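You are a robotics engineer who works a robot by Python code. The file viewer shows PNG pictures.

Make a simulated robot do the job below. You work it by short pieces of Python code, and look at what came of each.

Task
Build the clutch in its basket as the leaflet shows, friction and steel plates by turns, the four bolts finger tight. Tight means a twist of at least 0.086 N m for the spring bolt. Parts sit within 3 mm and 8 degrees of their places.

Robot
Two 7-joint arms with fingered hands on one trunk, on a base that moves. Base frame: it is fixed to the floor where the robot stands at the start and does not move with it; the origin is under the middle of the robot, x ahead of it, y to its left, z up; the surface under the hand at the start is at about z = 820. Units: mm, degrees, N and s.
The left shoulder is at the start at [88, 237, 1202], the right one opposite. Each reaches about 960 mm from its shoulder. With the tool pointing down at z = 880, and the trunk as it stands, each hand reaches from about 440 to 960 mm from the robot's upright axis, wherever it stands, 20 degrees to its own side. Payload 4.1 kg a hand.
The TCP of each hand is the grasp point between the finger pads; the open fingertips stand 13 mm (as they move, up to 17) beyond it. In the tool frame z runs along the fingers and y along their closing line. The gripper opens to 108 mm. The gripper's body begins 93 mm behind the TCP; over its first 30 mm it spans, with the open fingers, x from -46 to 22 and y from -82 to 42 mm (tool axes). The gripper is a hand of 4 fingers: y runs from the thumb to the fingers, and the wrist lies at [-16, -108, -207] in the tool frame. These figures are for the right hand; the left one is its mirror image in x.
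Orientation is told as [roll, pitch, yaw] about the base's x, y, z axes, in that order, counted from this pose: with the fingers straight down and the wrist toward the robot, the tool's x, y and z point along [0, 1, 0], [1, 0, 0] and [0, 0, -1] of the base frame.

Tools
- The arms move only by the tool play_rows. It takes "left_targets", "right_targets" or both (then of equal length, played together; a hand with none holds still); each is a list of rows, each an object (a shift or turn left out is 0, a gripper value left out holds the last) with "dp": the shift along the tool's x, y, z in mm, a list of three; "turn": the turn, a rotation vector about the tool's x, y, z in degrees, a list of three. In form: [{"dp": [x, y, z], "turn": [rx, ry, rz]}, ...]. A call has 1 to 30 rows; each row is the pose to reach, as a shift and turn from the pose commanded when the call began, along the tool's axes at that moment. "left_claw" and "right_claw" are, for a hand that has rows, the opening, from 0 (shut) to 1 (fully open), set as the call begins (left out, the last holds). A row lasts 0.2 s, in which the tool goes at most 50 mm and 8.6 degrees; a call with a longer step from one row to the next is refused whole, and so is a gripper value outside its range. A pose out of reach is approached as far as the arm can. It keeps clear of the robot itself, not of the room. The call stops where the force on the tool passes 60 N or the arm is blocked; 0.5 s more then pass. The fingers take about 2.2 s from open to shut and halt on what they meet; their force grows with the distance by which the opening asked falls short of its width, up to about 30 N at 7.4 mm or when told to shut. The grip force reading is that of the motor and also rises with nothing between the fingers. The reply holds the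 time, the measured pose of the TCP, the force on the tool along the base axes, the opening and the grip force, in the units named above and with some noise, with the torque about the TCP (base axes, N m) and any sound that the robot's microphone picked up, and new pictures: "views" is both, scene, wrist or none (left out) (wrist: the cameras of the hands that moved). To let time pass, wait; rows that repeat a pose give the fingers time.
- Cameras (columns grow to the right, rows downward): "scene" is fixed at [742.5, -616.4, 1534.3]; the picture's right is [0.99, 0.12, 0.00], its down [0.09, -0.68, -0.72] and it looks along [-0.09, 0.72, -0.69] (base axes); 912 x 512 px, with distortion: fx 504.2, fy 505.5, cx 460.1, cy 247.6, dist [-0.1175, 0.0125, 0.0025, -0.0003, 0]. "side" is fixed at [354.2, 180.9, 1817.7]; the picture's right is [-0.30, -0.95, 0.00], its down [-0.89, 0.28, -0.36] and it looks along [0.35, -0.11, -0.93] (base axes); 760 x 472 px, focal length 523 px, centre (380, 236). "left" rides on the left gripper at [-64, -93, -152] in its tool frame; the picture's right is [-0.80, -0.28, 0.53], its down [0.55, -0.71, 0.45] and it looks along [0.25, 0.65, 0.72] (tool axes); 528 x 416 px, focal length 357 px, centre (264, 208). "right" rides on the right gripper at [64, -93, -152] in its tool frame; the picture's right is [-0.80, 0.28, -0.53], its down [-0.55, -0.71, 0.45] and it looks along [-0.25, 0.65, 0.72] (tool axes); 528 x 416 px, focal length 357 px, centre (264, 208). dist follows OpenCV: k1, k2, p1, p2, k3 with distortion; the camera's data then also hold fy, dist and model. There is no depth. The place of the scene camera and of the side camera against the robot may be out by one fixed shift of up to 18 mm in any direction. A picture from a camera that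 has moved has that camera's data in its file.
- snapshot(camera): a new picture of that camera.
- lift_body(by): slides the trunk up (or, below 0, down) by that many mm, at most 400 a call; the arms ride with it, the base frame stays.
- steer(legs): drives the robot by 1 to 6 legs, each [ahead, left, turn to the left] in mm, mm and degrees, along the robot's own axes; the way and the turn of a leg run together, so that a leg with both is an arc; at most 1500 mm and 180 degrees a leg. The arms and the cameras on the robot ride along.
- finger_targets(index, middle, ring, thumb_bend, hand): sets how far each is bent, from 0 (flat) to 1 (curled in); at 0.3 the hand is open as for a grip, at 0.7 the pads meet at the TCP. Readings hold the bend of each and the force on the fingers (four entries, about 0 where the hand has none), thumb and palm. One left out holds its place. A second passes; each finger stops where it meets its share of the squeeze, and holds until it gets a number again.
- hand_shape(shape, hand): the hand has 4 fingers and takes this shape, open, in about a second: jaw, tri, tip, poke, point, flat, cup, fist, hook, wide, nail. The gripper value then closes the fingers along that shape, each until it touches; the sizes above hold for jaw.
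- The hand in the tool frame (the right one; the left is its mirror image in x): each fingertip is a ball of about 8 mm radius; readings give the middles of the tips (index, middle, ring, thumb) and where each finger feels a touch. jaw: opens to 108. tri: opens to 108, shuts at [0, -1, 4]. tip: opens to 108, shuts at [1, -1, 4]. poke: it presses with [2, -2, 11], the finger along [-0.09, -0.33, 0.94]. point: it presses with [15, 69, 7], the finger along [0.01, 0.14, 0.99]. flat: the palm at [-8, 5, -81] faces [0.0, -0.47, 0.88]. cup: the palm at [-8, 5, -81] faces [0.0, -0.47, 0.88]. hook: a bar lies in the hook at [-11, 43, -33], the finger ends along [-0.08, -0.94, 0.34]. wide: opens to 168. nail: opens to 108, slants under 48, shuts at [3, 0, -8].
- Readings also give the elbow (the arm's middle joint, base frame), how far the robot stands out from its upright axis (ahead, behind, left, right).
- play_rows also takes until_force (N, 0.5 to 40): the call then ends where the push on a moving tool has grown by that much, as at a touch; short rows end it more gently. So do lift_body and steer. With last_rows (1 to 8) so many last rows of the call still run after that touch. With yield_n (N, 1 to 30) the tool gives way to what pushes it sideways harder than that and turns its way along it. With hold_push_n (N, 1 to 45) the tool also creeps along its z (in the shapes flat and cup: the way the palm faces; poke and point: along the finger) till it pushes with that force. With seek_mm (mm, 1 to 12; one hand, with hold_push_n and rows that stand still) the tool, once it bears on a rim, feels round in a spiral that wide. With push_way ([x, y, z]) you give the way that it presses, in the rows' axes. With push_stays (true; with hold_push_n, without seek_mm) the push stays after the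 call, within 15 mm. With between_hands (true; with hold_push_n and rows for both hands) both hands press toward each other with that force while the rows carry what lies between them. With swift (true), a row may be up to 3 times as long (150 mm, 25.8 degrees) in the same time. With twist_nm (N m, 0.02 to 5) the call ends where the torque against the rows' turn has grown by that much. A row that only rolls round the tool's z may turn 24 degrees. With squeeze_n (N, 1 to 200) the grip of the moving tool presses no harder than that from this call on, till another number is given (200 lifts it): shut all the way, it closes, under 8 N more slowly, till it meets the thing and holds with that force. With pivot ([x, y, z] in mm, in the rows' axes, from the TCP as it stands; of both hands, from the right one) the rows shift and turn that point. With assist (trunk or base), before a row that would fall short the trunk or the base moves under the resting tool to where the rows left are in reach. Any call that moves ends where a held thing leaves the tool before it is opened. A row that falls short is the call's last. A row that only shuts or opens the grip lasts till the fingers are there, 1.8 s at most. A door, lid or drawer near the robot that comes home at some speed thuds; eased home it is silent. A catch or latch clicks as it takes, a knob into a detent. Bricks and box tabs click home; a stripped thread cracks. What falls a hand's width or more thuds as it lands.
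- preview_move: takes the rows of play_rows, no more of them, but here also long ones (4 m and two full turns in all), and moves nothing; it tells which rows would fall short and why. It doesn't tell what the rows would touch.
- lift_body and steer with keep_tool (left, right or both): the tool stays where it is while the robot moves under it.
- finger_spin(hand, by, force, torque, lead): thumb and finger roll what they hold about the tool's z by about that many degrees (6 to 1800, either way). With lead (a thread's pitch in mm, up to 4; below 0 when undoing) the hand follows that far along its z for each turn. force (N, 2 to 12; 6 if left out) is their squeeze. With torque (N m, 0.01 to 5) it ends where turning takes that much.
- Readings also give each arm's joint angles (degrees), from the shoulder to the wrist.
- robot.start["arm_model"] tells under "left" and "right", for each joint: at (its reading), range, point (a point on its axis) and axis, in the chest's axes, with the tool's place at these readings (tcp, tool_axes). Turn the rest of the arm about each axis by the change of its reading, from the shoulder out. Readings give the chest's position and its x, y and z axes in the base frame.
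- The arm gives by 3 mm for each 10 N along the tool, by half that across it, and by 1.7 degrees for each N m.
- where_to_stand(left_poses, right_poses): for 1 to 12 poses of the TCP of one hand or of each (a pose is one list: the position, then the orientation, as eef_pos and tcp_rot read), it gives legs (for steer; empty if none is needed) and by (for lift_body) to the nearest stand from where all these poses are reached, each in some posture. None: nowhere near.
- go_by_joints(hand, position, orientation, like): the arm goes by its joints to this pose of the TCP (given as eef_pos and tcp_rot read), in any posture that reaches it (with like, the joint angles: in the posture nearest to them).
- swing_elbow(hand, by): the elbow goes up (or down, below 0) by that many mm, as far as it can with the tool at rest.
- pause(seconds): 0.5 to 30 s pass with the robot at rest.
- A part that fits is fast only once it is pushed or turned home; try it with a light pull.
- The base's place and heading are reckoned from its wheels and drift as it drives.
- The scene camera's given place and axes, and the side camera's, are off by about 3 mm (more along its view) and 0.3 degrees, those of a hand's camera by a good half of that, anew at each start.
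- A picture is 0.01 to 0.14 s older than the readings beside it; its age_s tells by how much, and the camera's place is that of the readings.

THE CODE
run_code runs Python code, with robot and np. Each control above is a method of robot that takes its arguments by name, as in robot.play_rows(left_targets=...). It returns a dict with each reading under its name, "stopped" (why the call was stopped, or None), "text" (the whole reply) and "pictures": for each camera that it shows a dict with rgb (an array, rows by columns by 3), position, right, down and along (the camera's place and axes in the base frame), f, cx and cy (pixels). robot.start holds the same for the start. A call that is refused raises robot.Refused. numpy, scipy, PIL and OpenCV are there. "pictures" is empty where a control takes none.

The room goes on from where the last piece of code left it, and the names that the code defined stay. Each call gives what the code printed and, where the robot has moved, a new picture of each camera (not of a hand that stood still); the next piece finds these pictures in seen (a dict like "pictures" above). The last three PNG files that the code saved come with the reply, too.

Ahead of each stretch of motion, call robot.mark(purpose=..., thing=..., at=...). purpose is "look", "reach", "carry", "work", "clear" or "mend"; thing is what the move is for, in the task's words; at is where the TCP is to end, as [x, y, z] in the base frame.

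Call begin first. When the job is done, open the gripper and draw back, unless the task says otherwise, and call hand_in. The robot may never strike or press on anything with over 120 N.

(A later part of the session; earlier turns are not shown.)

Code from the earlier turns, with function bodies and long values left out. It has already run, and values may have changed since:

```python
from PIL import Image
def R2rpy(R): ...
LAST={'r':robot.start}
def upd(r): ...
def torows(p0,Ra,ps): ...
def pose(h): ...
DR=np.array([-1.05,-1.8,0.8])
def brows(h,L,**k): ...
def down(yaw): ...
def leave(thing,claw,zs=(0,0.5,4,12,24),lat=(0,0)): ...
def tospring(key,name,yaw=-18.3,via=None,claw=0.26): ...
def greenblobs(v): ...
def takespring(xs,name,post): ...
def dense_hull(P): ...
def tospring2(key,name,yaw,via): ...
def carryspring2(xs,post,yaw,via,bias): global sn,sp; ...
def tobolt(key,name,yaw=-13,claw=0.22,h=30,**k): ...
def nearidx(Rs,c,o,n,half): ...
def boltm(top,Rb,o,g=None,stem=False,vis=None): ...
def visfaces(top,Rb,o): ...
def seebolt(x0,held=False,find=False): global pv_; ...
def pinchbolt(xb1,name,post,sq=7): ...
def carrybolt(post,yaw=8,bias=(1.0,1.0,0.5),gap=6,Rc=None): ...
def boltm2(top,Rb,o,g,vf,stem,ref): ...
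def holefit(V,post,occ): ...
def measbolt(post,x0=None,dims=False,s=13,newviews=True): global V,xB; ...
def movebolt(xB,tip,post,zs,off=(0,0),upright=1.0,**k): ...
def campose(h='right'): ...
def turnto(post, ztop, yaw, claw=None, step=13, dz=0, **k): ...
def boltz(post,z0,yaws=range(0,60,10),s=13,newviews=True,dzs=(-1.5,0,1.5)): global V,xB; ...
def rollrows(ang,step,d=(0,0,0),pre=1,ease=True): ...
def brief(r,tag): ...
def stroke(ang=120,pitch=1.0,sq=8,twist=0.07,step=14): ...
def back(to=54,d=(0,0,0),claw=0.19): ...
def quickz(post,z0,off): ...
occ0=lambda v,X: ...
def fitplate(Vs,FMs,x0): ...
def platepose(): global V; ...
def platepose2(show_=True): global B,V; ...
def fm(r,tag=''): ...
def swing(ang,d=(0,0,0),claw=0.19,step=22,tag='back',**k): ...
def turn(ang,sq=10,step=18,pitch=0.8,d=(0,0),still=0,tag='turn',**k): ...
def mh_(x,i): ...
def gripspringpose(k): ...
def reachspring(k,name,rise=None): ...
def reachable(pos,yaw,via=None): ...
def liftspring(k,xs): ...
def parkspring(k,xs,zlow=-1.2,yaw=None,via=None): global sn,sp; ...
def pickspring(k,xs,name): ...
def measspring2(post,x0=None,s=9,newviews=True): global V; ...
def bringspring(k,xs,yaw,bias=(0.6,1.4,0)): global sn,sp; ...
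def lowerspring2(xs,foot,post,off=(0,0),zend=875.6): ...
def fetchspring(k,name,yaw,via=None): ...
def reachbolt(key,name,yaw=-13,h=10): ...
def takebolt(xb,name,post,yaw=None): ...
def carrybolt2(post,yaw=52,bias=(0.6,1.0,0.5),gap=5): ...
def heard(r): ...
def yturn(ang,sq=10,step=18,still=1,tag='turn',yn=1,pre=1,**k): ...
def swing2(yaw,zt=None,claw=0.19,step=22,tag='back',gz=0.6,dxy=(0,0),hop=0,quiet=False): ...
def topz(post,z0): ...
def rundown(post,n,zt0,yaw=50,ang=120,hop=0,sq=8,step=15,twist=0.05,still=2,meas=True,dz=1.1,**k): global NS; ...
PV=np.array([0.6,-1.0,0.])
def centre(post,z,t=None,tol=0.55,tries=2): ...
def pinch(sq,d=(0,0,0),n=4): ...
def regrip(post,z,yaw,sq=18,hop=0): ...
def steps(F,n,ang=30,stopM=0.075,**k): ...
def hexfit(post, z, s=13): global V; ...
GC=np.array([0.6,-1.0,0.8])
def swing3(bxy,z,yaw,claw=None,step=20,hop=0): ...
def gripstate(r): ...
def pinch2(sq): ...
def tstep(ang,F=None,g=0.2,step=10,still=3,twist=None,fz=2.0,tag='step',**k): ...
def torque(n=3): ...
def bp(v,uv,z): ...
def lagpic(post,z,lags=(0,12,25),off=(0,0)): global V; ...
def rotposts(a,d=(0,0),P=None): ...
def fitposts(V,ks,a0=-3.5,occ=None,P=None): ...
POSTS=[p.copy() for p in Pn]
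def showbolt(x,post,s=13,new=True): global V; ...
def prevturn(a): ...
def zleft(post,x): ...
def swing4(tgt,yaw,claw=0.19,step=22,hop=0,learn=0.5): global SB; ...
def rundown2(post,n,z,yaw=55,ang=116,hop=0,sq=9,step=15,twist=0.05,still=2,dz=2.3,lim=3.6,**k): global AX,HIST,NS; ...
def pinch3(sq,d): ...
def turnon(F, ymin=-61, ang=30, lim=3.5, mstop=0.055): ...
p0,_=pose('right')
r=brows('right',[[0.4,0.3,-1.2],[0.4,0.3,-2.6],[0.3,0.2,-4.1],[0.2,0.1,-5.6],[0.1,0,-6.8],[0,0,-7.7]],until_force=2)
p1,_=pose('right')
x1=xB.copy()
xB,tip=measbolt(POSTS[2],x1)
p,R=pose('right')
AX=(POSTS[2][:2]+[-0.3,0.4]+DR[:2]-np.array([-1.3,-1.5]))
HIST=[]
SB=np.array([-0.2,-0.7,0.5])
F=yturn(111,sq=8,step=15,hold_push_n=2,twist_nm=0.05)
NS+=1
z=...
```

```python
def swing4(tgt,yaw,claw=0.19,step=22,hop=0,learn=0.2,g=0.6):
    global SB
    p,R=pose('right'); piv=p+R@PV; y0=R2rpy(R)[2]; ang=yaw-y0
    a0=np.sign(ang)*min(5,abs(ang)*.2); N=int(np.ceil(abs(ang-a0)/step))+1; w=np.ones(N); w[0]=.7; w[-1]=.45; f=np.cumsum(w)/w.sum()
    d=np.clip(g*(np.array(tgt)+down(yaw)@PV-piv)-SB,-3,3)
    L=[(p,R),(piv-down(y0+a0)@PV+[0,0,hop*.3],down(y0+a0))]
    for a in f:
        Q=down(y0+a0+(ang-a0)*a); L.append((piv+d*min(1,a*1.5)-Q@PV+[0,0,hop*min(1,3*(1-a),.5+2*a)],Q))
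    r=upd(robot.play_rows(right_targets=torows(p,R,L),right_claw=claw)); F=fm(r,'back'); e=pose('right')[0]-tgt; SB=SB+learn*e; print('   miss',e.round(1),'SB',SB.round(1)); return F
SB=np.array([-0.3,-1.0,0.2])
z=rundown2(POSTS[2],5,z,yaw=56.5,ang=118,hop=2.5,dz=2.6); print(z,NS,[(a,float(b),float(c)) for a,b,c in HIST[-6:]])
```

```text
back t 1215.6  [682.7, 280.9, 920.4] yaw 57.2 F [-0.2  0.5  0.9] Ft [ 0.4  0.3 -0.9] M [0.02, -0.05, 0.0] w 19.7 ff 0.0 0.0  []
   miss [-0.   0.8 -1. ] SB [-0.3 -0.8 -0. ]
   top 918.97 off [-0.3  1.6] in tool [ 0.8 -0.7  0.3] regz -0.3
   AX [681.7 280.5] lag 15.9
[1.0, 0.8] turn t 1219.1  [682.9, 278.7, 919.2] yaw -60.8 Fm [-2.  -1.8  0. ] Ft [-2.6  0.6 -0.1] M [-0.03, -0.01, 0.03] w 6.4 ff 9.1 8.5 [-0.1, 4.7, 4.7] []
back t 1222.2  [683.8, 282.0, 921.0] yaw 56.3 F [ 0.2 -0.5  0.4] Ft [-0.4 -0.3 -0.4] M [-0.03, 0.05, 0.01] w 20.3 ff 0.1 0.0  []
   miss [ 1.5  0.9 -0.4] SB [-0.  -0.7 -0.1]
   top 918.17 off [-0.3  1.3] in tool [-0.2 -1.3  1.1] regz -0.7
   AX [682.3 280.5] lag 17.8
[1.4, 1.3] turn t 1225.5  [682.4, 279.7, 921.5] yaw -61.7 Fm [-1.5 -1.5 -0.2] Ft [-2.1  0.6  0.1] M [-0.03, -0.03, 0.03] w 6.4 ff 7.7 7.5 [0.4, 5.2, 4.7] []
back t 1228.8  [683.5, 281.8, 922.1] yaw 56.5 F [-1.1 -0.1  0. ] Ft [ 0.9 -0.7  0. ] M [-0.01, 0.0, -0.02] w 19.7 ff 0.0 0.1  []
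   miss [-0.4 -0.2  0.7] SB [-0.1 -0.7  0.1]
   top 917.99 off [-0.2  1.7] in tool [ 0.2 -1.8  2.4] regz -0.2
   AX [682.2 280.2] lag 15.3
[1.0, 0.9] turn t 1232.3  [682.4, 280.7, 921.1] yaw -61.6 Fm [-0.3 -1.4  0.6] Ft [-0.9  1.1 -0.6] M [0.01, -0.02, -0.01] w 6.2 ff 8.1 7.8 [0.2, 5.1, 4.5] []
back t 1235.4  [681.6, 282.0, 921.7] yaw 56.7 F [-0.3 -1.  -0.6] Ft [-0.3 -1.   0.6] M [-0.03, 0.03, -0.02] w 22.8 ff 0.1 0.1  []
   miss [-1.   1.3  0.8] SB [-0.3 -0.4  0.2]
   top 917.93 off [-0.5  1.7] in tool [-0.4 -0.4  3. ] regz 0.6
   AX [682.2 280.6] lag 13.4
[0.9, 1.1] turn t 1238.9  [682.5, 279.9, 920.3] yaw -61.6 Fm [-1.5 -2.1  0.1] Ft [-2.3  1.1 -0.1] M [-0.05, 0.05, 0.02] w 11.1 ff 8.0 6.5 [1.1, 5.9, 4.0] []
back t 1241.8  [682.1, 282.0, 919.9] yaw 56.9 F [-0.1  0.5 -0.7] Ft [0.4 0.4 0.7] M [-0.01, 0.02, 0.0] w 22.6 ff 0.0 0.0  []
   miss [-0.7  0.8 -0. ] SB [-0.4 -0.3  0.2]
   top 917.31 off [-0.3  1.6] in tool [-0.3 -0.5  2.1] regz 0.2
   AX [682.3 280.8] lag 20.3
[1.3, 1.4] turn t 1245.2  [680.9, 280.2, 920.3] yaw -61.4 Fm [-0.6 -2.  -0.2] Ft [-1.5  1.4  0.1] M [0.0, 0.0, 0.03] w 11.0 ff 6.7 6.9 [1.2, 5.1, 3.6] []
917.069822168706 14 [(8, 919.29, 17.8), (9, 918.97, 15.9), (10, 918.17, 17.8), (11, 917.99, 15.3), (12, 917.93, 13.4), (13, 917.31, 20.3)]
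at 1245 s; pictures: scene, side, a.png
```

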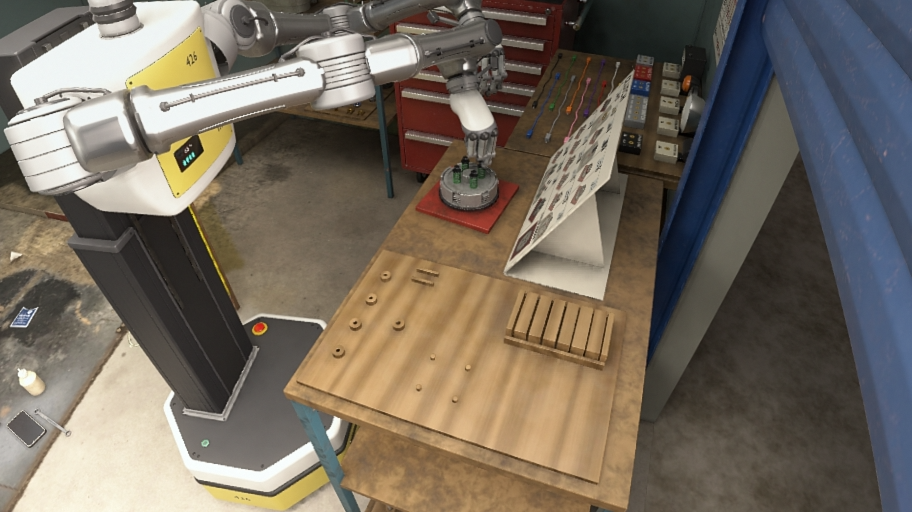

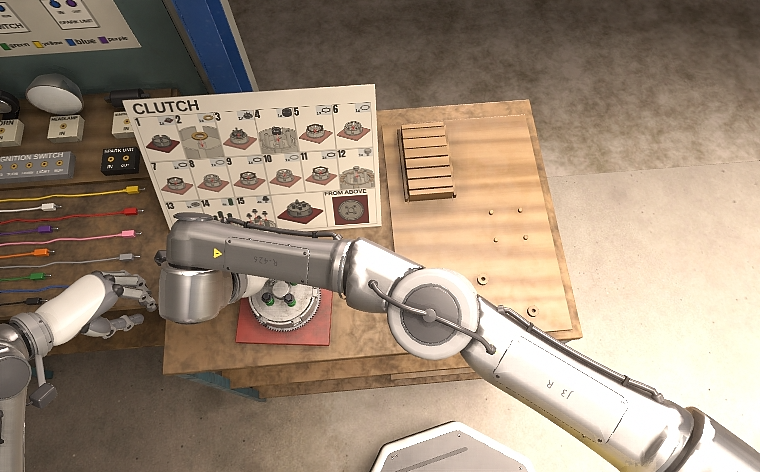

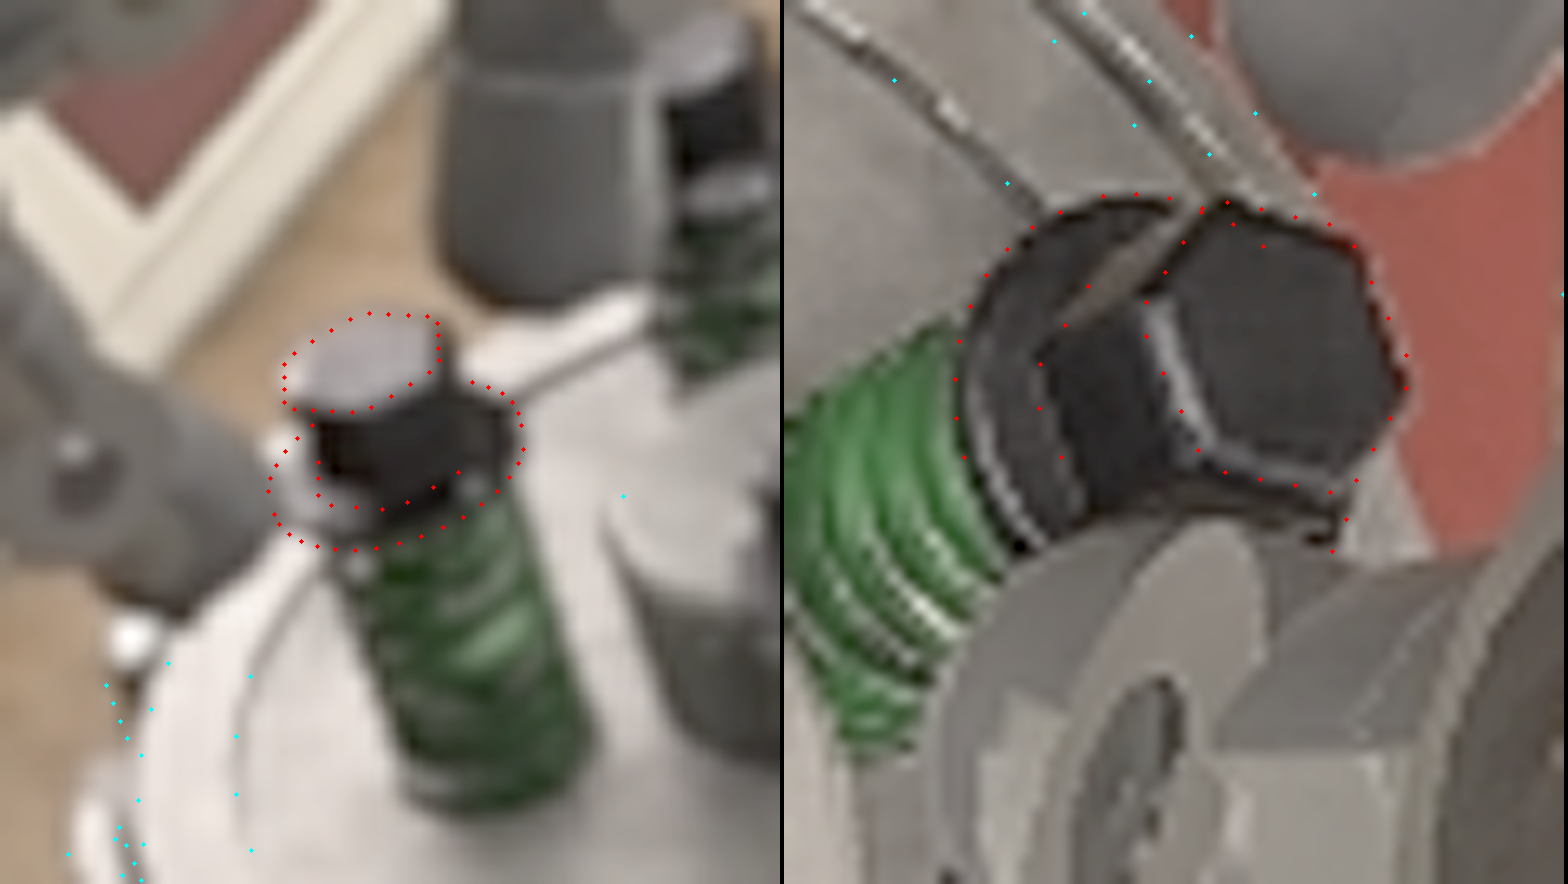

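```python
AX=AX+[0,-0.5]
F=swing4(np.r_[AX-(down(57)@PV)[:2],z+2.5],57,hop=2.5); x,t=topz(POSTS[2]+[-0.3,1.2,0],z); print('lag',(x[3]-57+30)%60-30)
d=np.clip((t-GC)*0.7,-1.5,1.5); print(d)
F,ok=pinch3(20,d)
if ok and np.linalg.norm(F[:2])<3.5: F,why=turnon(F,ymin=-62,ang=40,mstop=0.06); print(why)
```

```text
back t 1248.1  [684.9, 280.5, 919.2] yaw 57.2 F [-0.4  0.3  0.4] Ft [ 0.5  0.  -0.4] M [-0.03, -0.01, 0.02] w 23.2 ff 0.1 0.1  []
   miss [ 1.7 -0.5 -0.7] SB [-0.1 -0.4  0.1]
   top 916.97 off [-0.2  0.1] in tool [ 1.5 -1.   1.8] regz 0.7
lag 13.380348656885317
[ 0.5979929  -0.02280863  0.7117847 ]
pinch t 1250.0  [682.7, 281.4, 918.6] yaw 56.9 Fm [ 0.9 -0.8 -0. ] Ft [-1.2 -0.1  0. ] M [0.02, -0.04, 0.0] w 7.4 ff 13.3 13.4 [-0.1, 5.8, 3.9] []
wait t 1250.9  [682.7, 281.4, 918.6] yaw 56.9 Fm [ 0.6 -0.8  0.1] Ft [-0.9 -0.4 -0.1] M [0.0, 0.01, -0.02] w 7.7 ff 13.1 13.4 [-0.1, 5.6, 3.9] []
wait t 1251.8  [682.7, 281.4, 918.6] yaw 56.9 Fm [ 0.8 -0.6 -0.2] Ft [-1.  -0.   0.2] M [-0.04, 0.0, 0.02] w 7.7 ff 13.3 13.5 [0.2, 5.9, 4.4] []
wait t 1252.7  [682.6, 281.4, 918.6] yaw 56.9 Fm [ 0.6 -0.7  0.2] Ft [-0.9 -0.3 -0.2] M [0.0, 0.01, 0.01] w 7.6 ff 13.2 13.4 [0.3, 5.8, 3.9] []
        grip: span 13.0  x 0.3/1.2  z 3.9/4.2  ff 13/13 ok
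step t 1254.8  [683.5, 279.7, 919.0] yaw 16.9 Fm [-1.  -1.   0.1] Ft [-0.7 -1.3 -0.1] M [-0.02, -0.03, 0.02] w 7.2 ff 18.4 19.6 [1.5, 4.6, 4.1] []
        grip: span 11.5  x 1.5/0.5  z 4.1/2.4  ff 18/20 ok
step t 1256.3  [681.4, 279.3, 919.5] yaw -22.7 Fm [-1.1 -0.3 -0.2] Ft [-0.7 -0.9  0.2] M [0.01, -0.02, 0.01] w 7.2 ff 18.8 19.8 [1.7, 4.7, 3.8] []
        grip: span 11.7  x 1.7/1.3  z 3.8/3.6  ff 19/20 ok
step t 1258.4  [681.6, 279.3, 919.1] yaw -62.3 Fm [-1.5 -0.4  0.6] Ft [-1.5 -0.3 -0.6] M [-0.02, -0.02, 0.02] w 7.1 ff 18.9 20.0 [1.6, 4.9, 4.2] []
        grip: span 12.3  x 1.6/0.8  z 4.2/3.4  ff 19/20 ok
range
at 1258 s; pictures: scene, right, side, a.png
```

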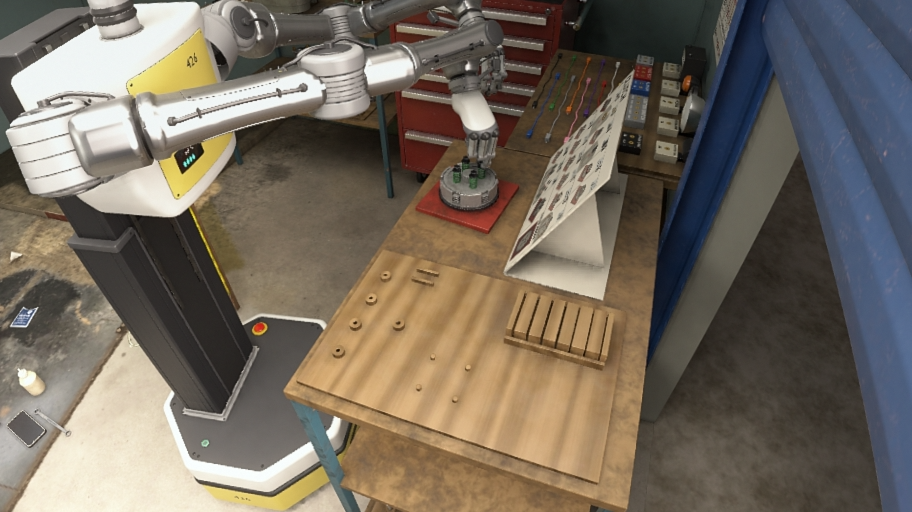

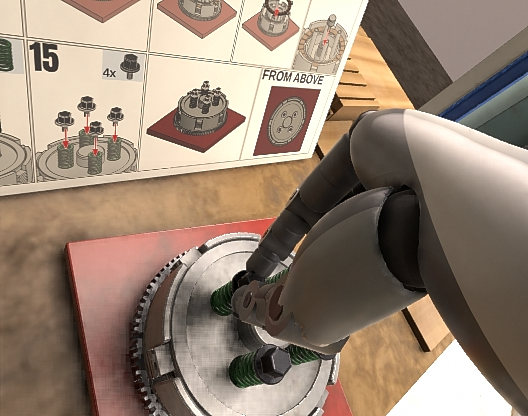

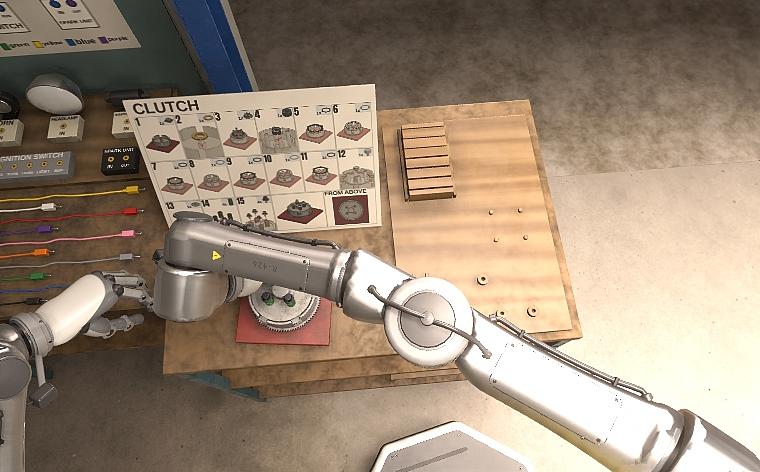

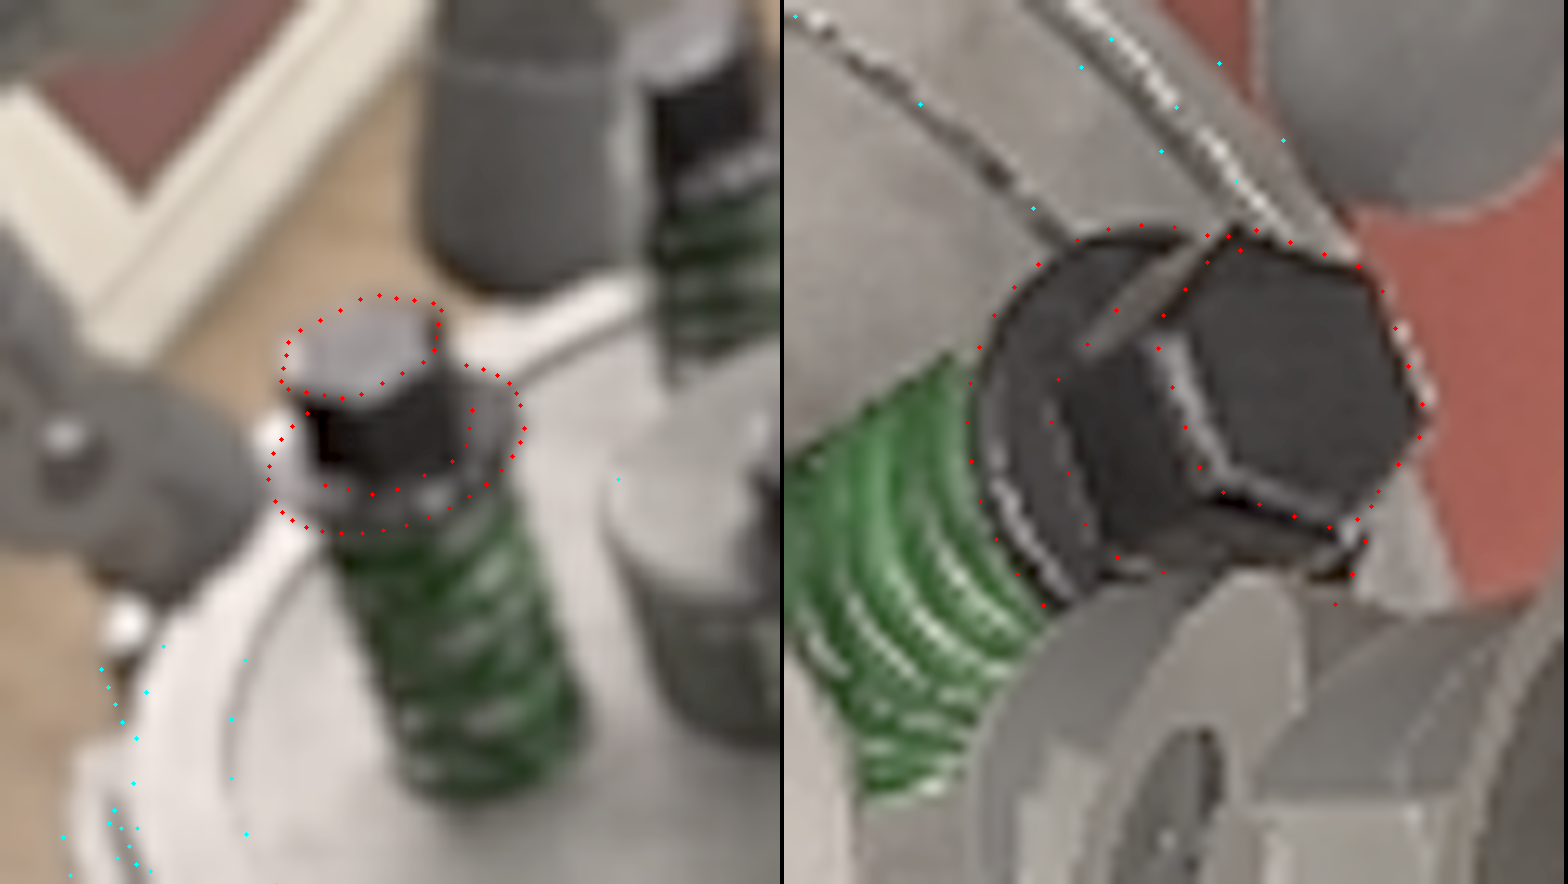

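```python
z=916.7
F=swing4(np.r_[AX-(down(57)@PV)[:2],z+2.7],57,hop=2.5); x,t=topz(POSTS[2]+[-0.3,1.2,0],z); print('lag',(x[3]-57+30)%60-30)
d=np.clip((t-GC)*0.7,-1.5,1.5); print(d)
F,ok=pinch3(25,d)
if ok and np.linalg.norm(F[:2])<3.5: F,why=turnon(F,ymin=-62,ang=24,mstop=0.065); print(why)
```

```text
back t 1261.4  [682.9, 281.5, 920.7] yaw 57.4 F [0.4 0.9 0.3] Ft [ 0.1  1.  -0.3] M [-0.02, -0.01, -0.02] w 21.9 ff 0.0 0.1  []
   miss [ 0.5 -0.7  0.9] SB [-0.  -0.5  0.3]
   top 916.81 off [ 0.1 -0.3] in tool [-0.3 -2.3  1.8] regz -0.8
lag 19.00618352882148
[-0.63730754 -0.94145787  0.71506116]
pinch t 1262.4  [683.8, 280.7, 918.5] yaw 57.0 Fm [-0.2  0.2  0.4] Ft [ 0.2  0.1 -0.4] M [0.01, 0.01, -0.03] w 10.9 ff 1.6 0.5 [0.9, 6.3, 4.7] []
wait t 1263.3  [682.8, 278.5, 919.1] yaw 57.0 Fm [ 0.3 -0.6 -0.2] Ft [-0.6 -0.4  0.2] M [0.03, -0.02, -0.01] w 8.3 ff 22.8 23.5 [1.3, 6.0, 4.1] []
        grip: span 12.4  x 1.3/1.9  z 4.1/3.1  ff 23/24 ok
step t 1264.8  [683.9, 277.7, 918.2] yaw 33.1 Fm [-1.1 -1.8  0.5] Ft [-0.9 -1.9 -0.5] M [0.02, -0.01, 0.1] w 8.2 ff 22.5 24.6 [0.9, 5.6, 4.7] []
        grip: span 11.4  x 0.9/3.3  z 4.7/3.4  ff 22/25 ok
twist
at 1265 s; pictures: scene, right, side, a.png
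```

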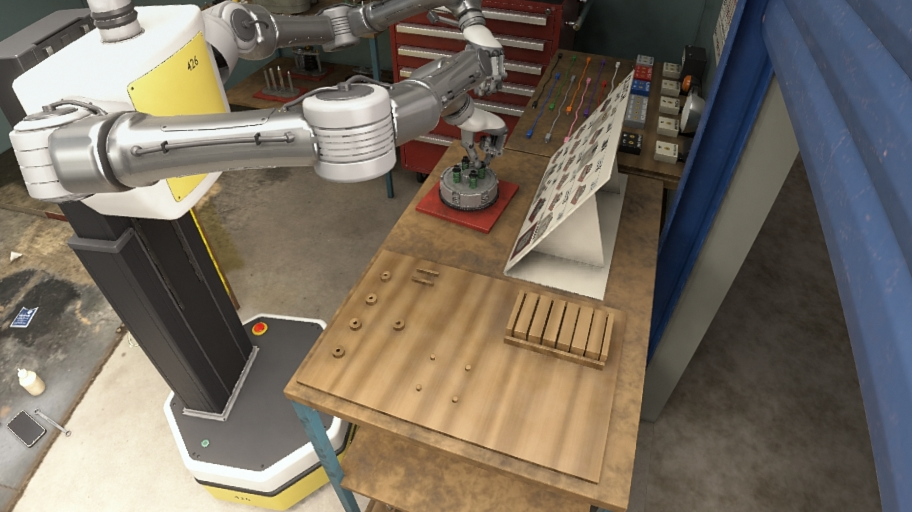

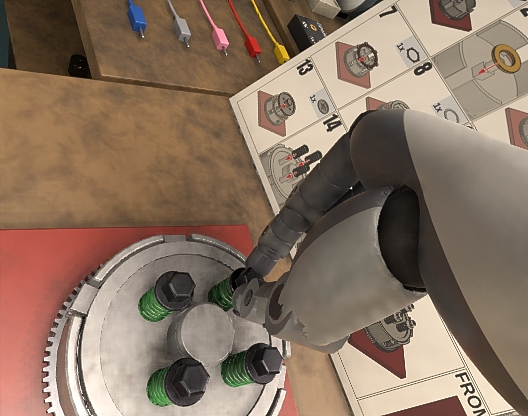

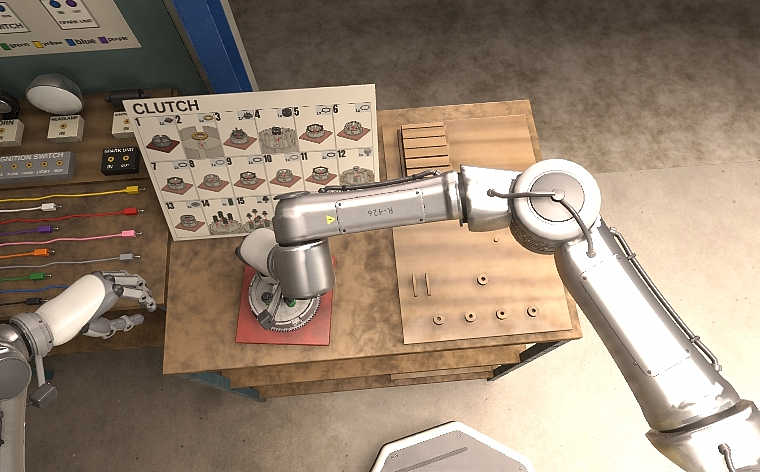

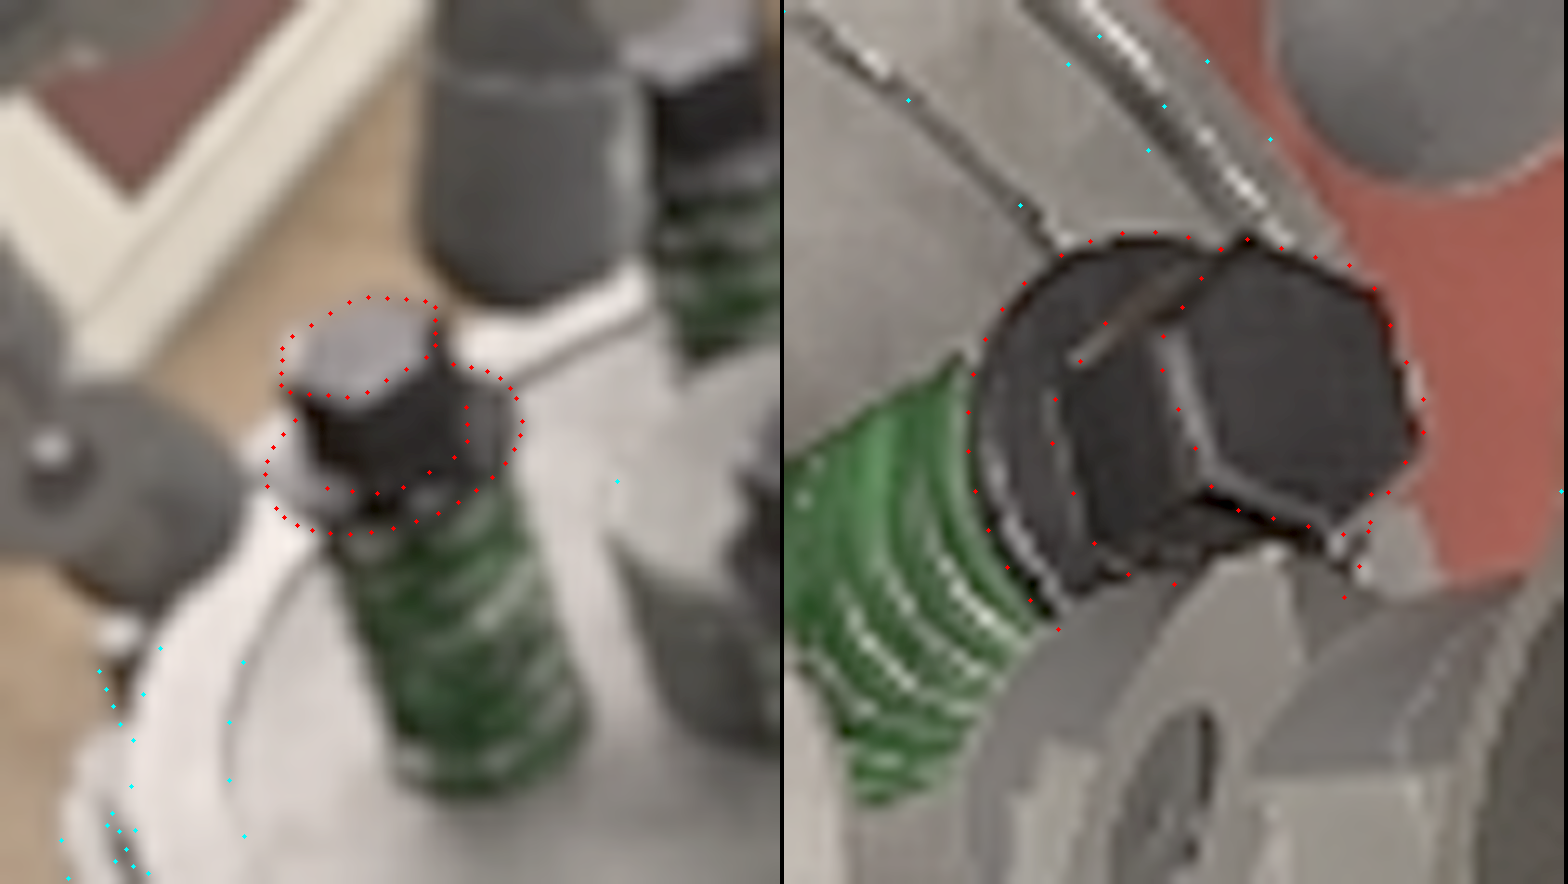

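```python
F,ok=tstep(16,F,step=6,still=2,fz=1.0); m=torque(2)
lagpic(POSTS[2],916.6,off=np.array([-0.2,0.6]))
```

```text
step t 1266.3  [682.1, 279.0, 917.5] yaw 17.3 Fm [-0.9 -2.3  1. ] Ft [-1.9 -1.5 -1. ] M [0.03, 0.01, 0.06] w 7.5 ff 22.1 23.5 [0.9, 5.8, 4.0] []
        grip: span 12.2  x 0.9/1.3  z 4.0/3.0  ff 22/24 ok
        Mz [0.06, 0.06, 0.07] mean 0.063 t 1267.7
at 1268 s; pictures: scene, right, side, a.png
```

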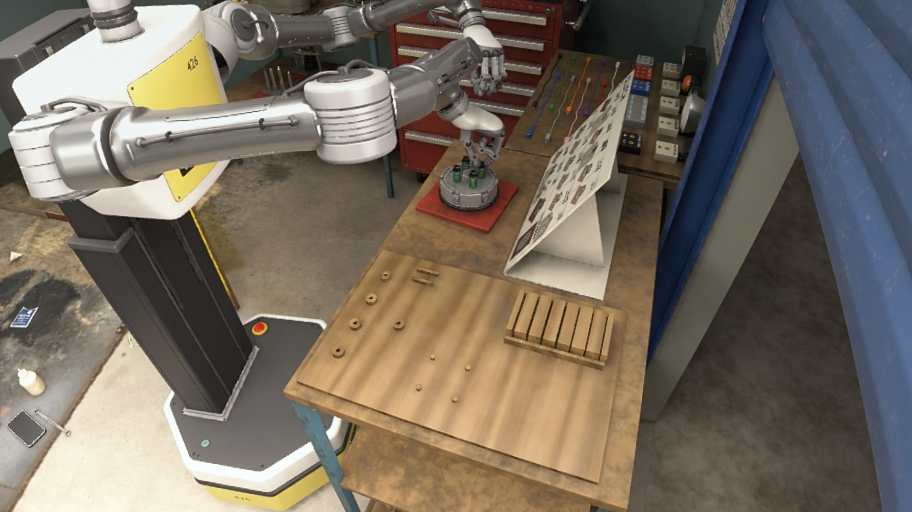

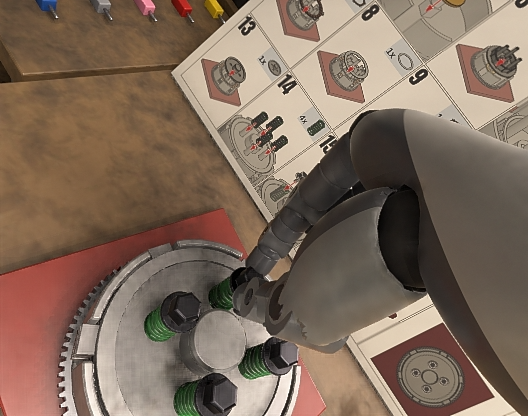

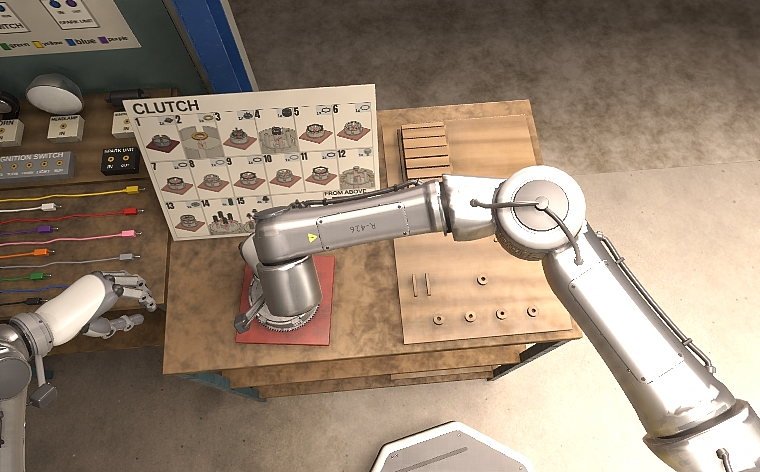

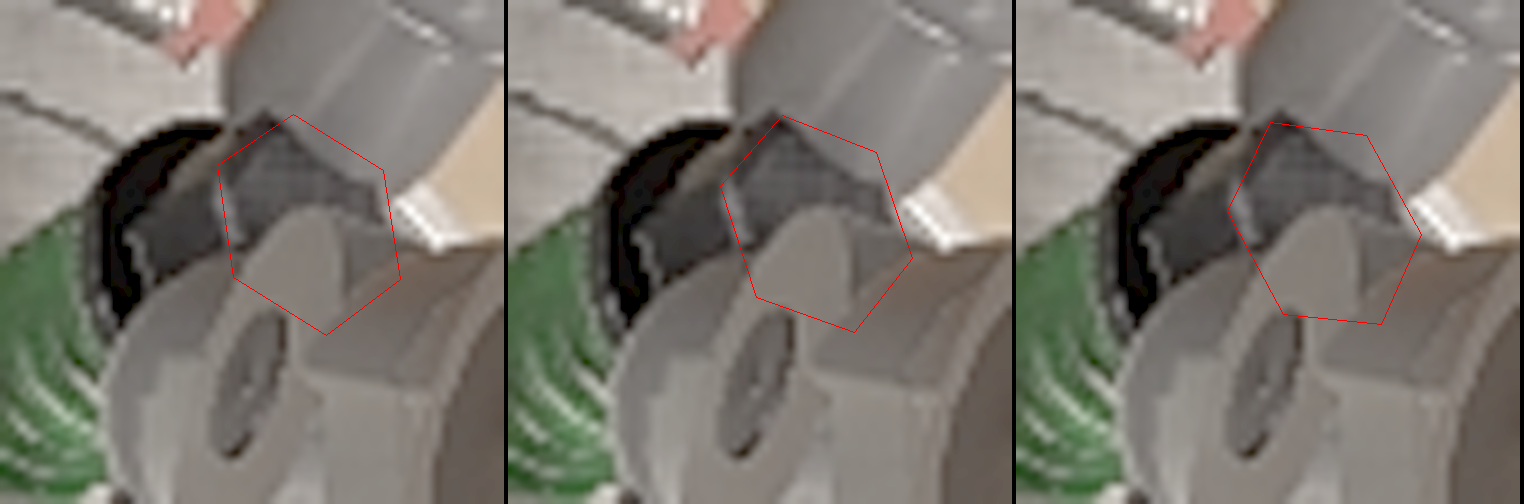

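```python
F=np.array(LAST['r']['right_mean force']); F,ok=tstep(24,F,g=0.35,step=6,still=2,fz=0.8); m=torque(2)
lagpic(POSTS[2],916.6,off=np.array([-0.2,0.6]))
```

```text
step t 1269.4  [681.4, 277.8, 917.8] yaw -6.6 Fm [-1.5 -0.4  0.6] Ft [-0.5 -1.5 -0.6] M [0.03, -0.05, 0.17] w 7.2 ff 23.3 24.9 [0.0, 7.0, 3.3] []
        grip: span 13.4  x 0.0/2.0  z 3.3/2.8  ff 23/25 ok
        Mz [0.17, 0.13, 0.16] mean 0.153 t 1270.8
at 1271 s; pictures: scene, right, side, a.png
```

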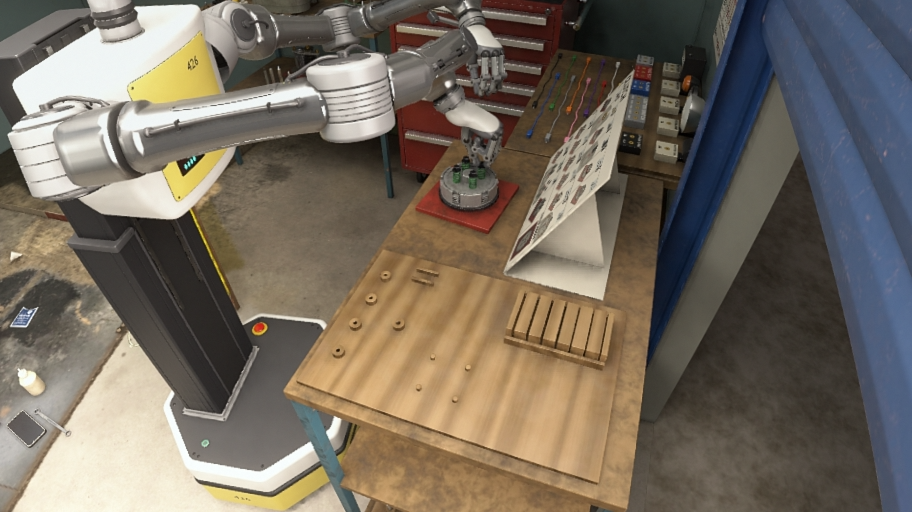

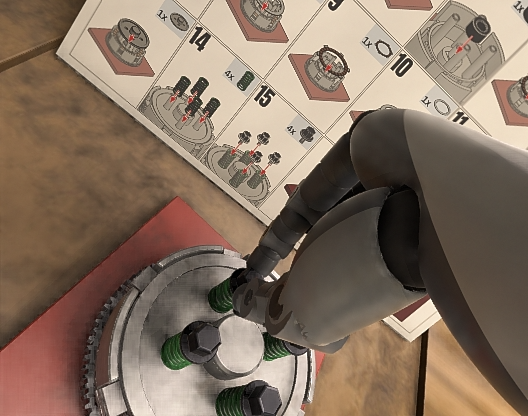

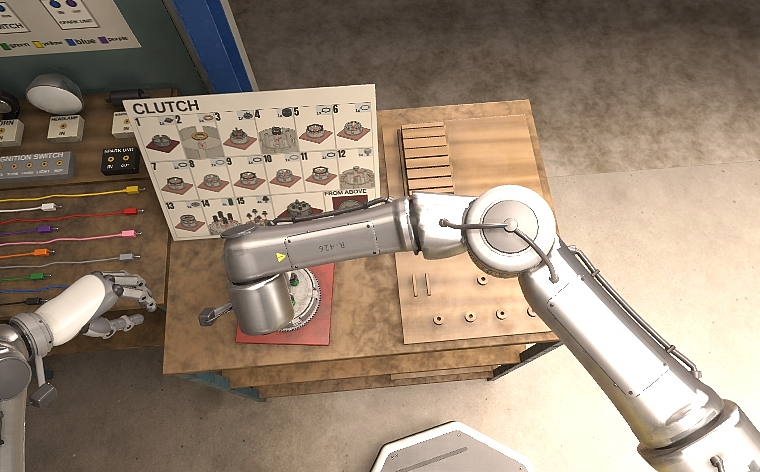

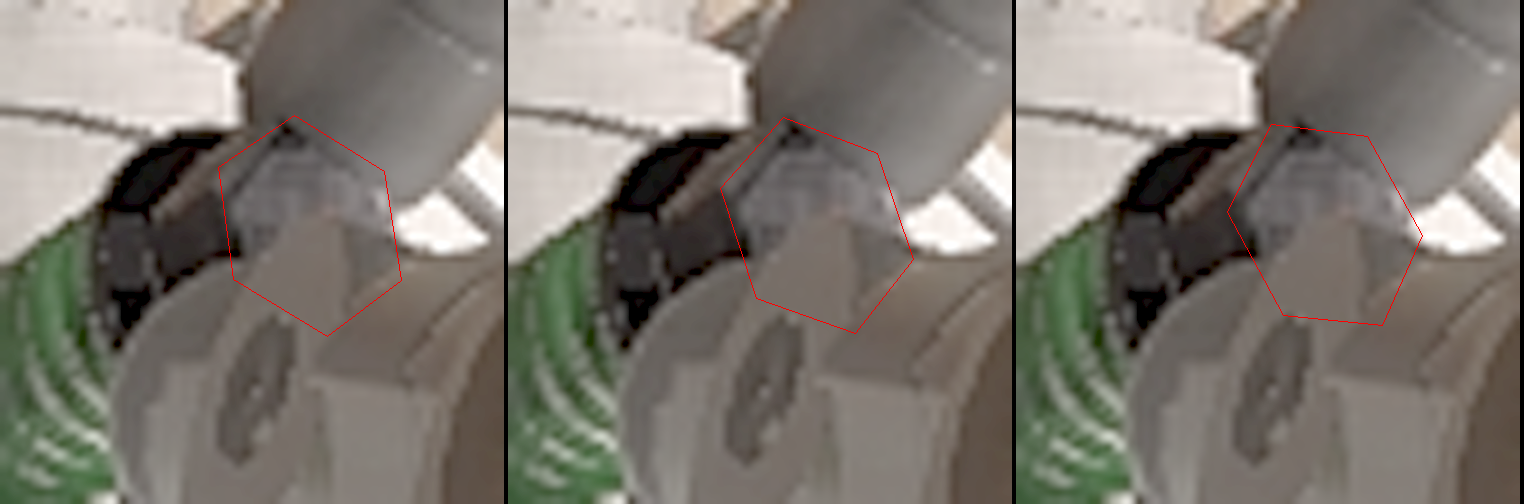

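```python
r=leave('spring bolt 4',0.19,zs=(0,0,1.5,7,18,32)); print(heard(r))
ONPOST=[(POSTS[k],9.6,916.4) for k in range(4)]
xp=platepose2(); imA=np.array(Image.open('a.png')); Image.fromarray(imA).save('b.png')
for k in range(4):
    try: print(k,end=' '); x=boltz(POSTS[k],916.6,yaws=(0,15,30,45),dzs=(0,),newviews=(k==0))
    except Exception as e: print(e)
```

```text
t 1273.3 stop None | right [683.0, 277.8, 949.4] [0.1, -0.2, -6.8] F [1.3, -0.5, -0.3] M [-0.02, 0.03, -0.03] w 22.5 gf 0.1 [0.0, 0.0, 0.0, 0.0, 0.0, 0.0]
    ["right joints allow a turn about the tool's z of: [50.0, -60.0]"]
[]
reg [[-1.4, -2.5, 1.1], [-1.0, -3.3, 0.1]] [144, 186]
   plate [-0.02  0.35  0.43] tilt [-0.14 -0.35]
0 reg [[-1.2, -3.4, 0.2], [-1.1, -3.4, -0.0]] [220, 268]
top z 915.73  flange underside 904.93  yaw 50.6  score 72.6 off [-0.56 -0.28] top in tool [-36.08 -13.16  32.36]
1 top z 915.59  flange underside 904.79  yaw 4.7  score 62.4 off [ 0.07 -0.68] top in tool [-24.96 -50.76  32.46]
2 top z 916.82  flange underside 906.02  yaw 10.2  score 68.0 off [-0.09 -0.02] top in tool [ 2.66 -1.9  31.42]
3 top z 916.26  flange underside 905.46  yaw 56.4  score 63.5 off [-0.23 -0.26] top in tool [ 13.57 -39.87  31.94]
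at 1273 s; pictures: scene, right, side, b.png, a.png
```

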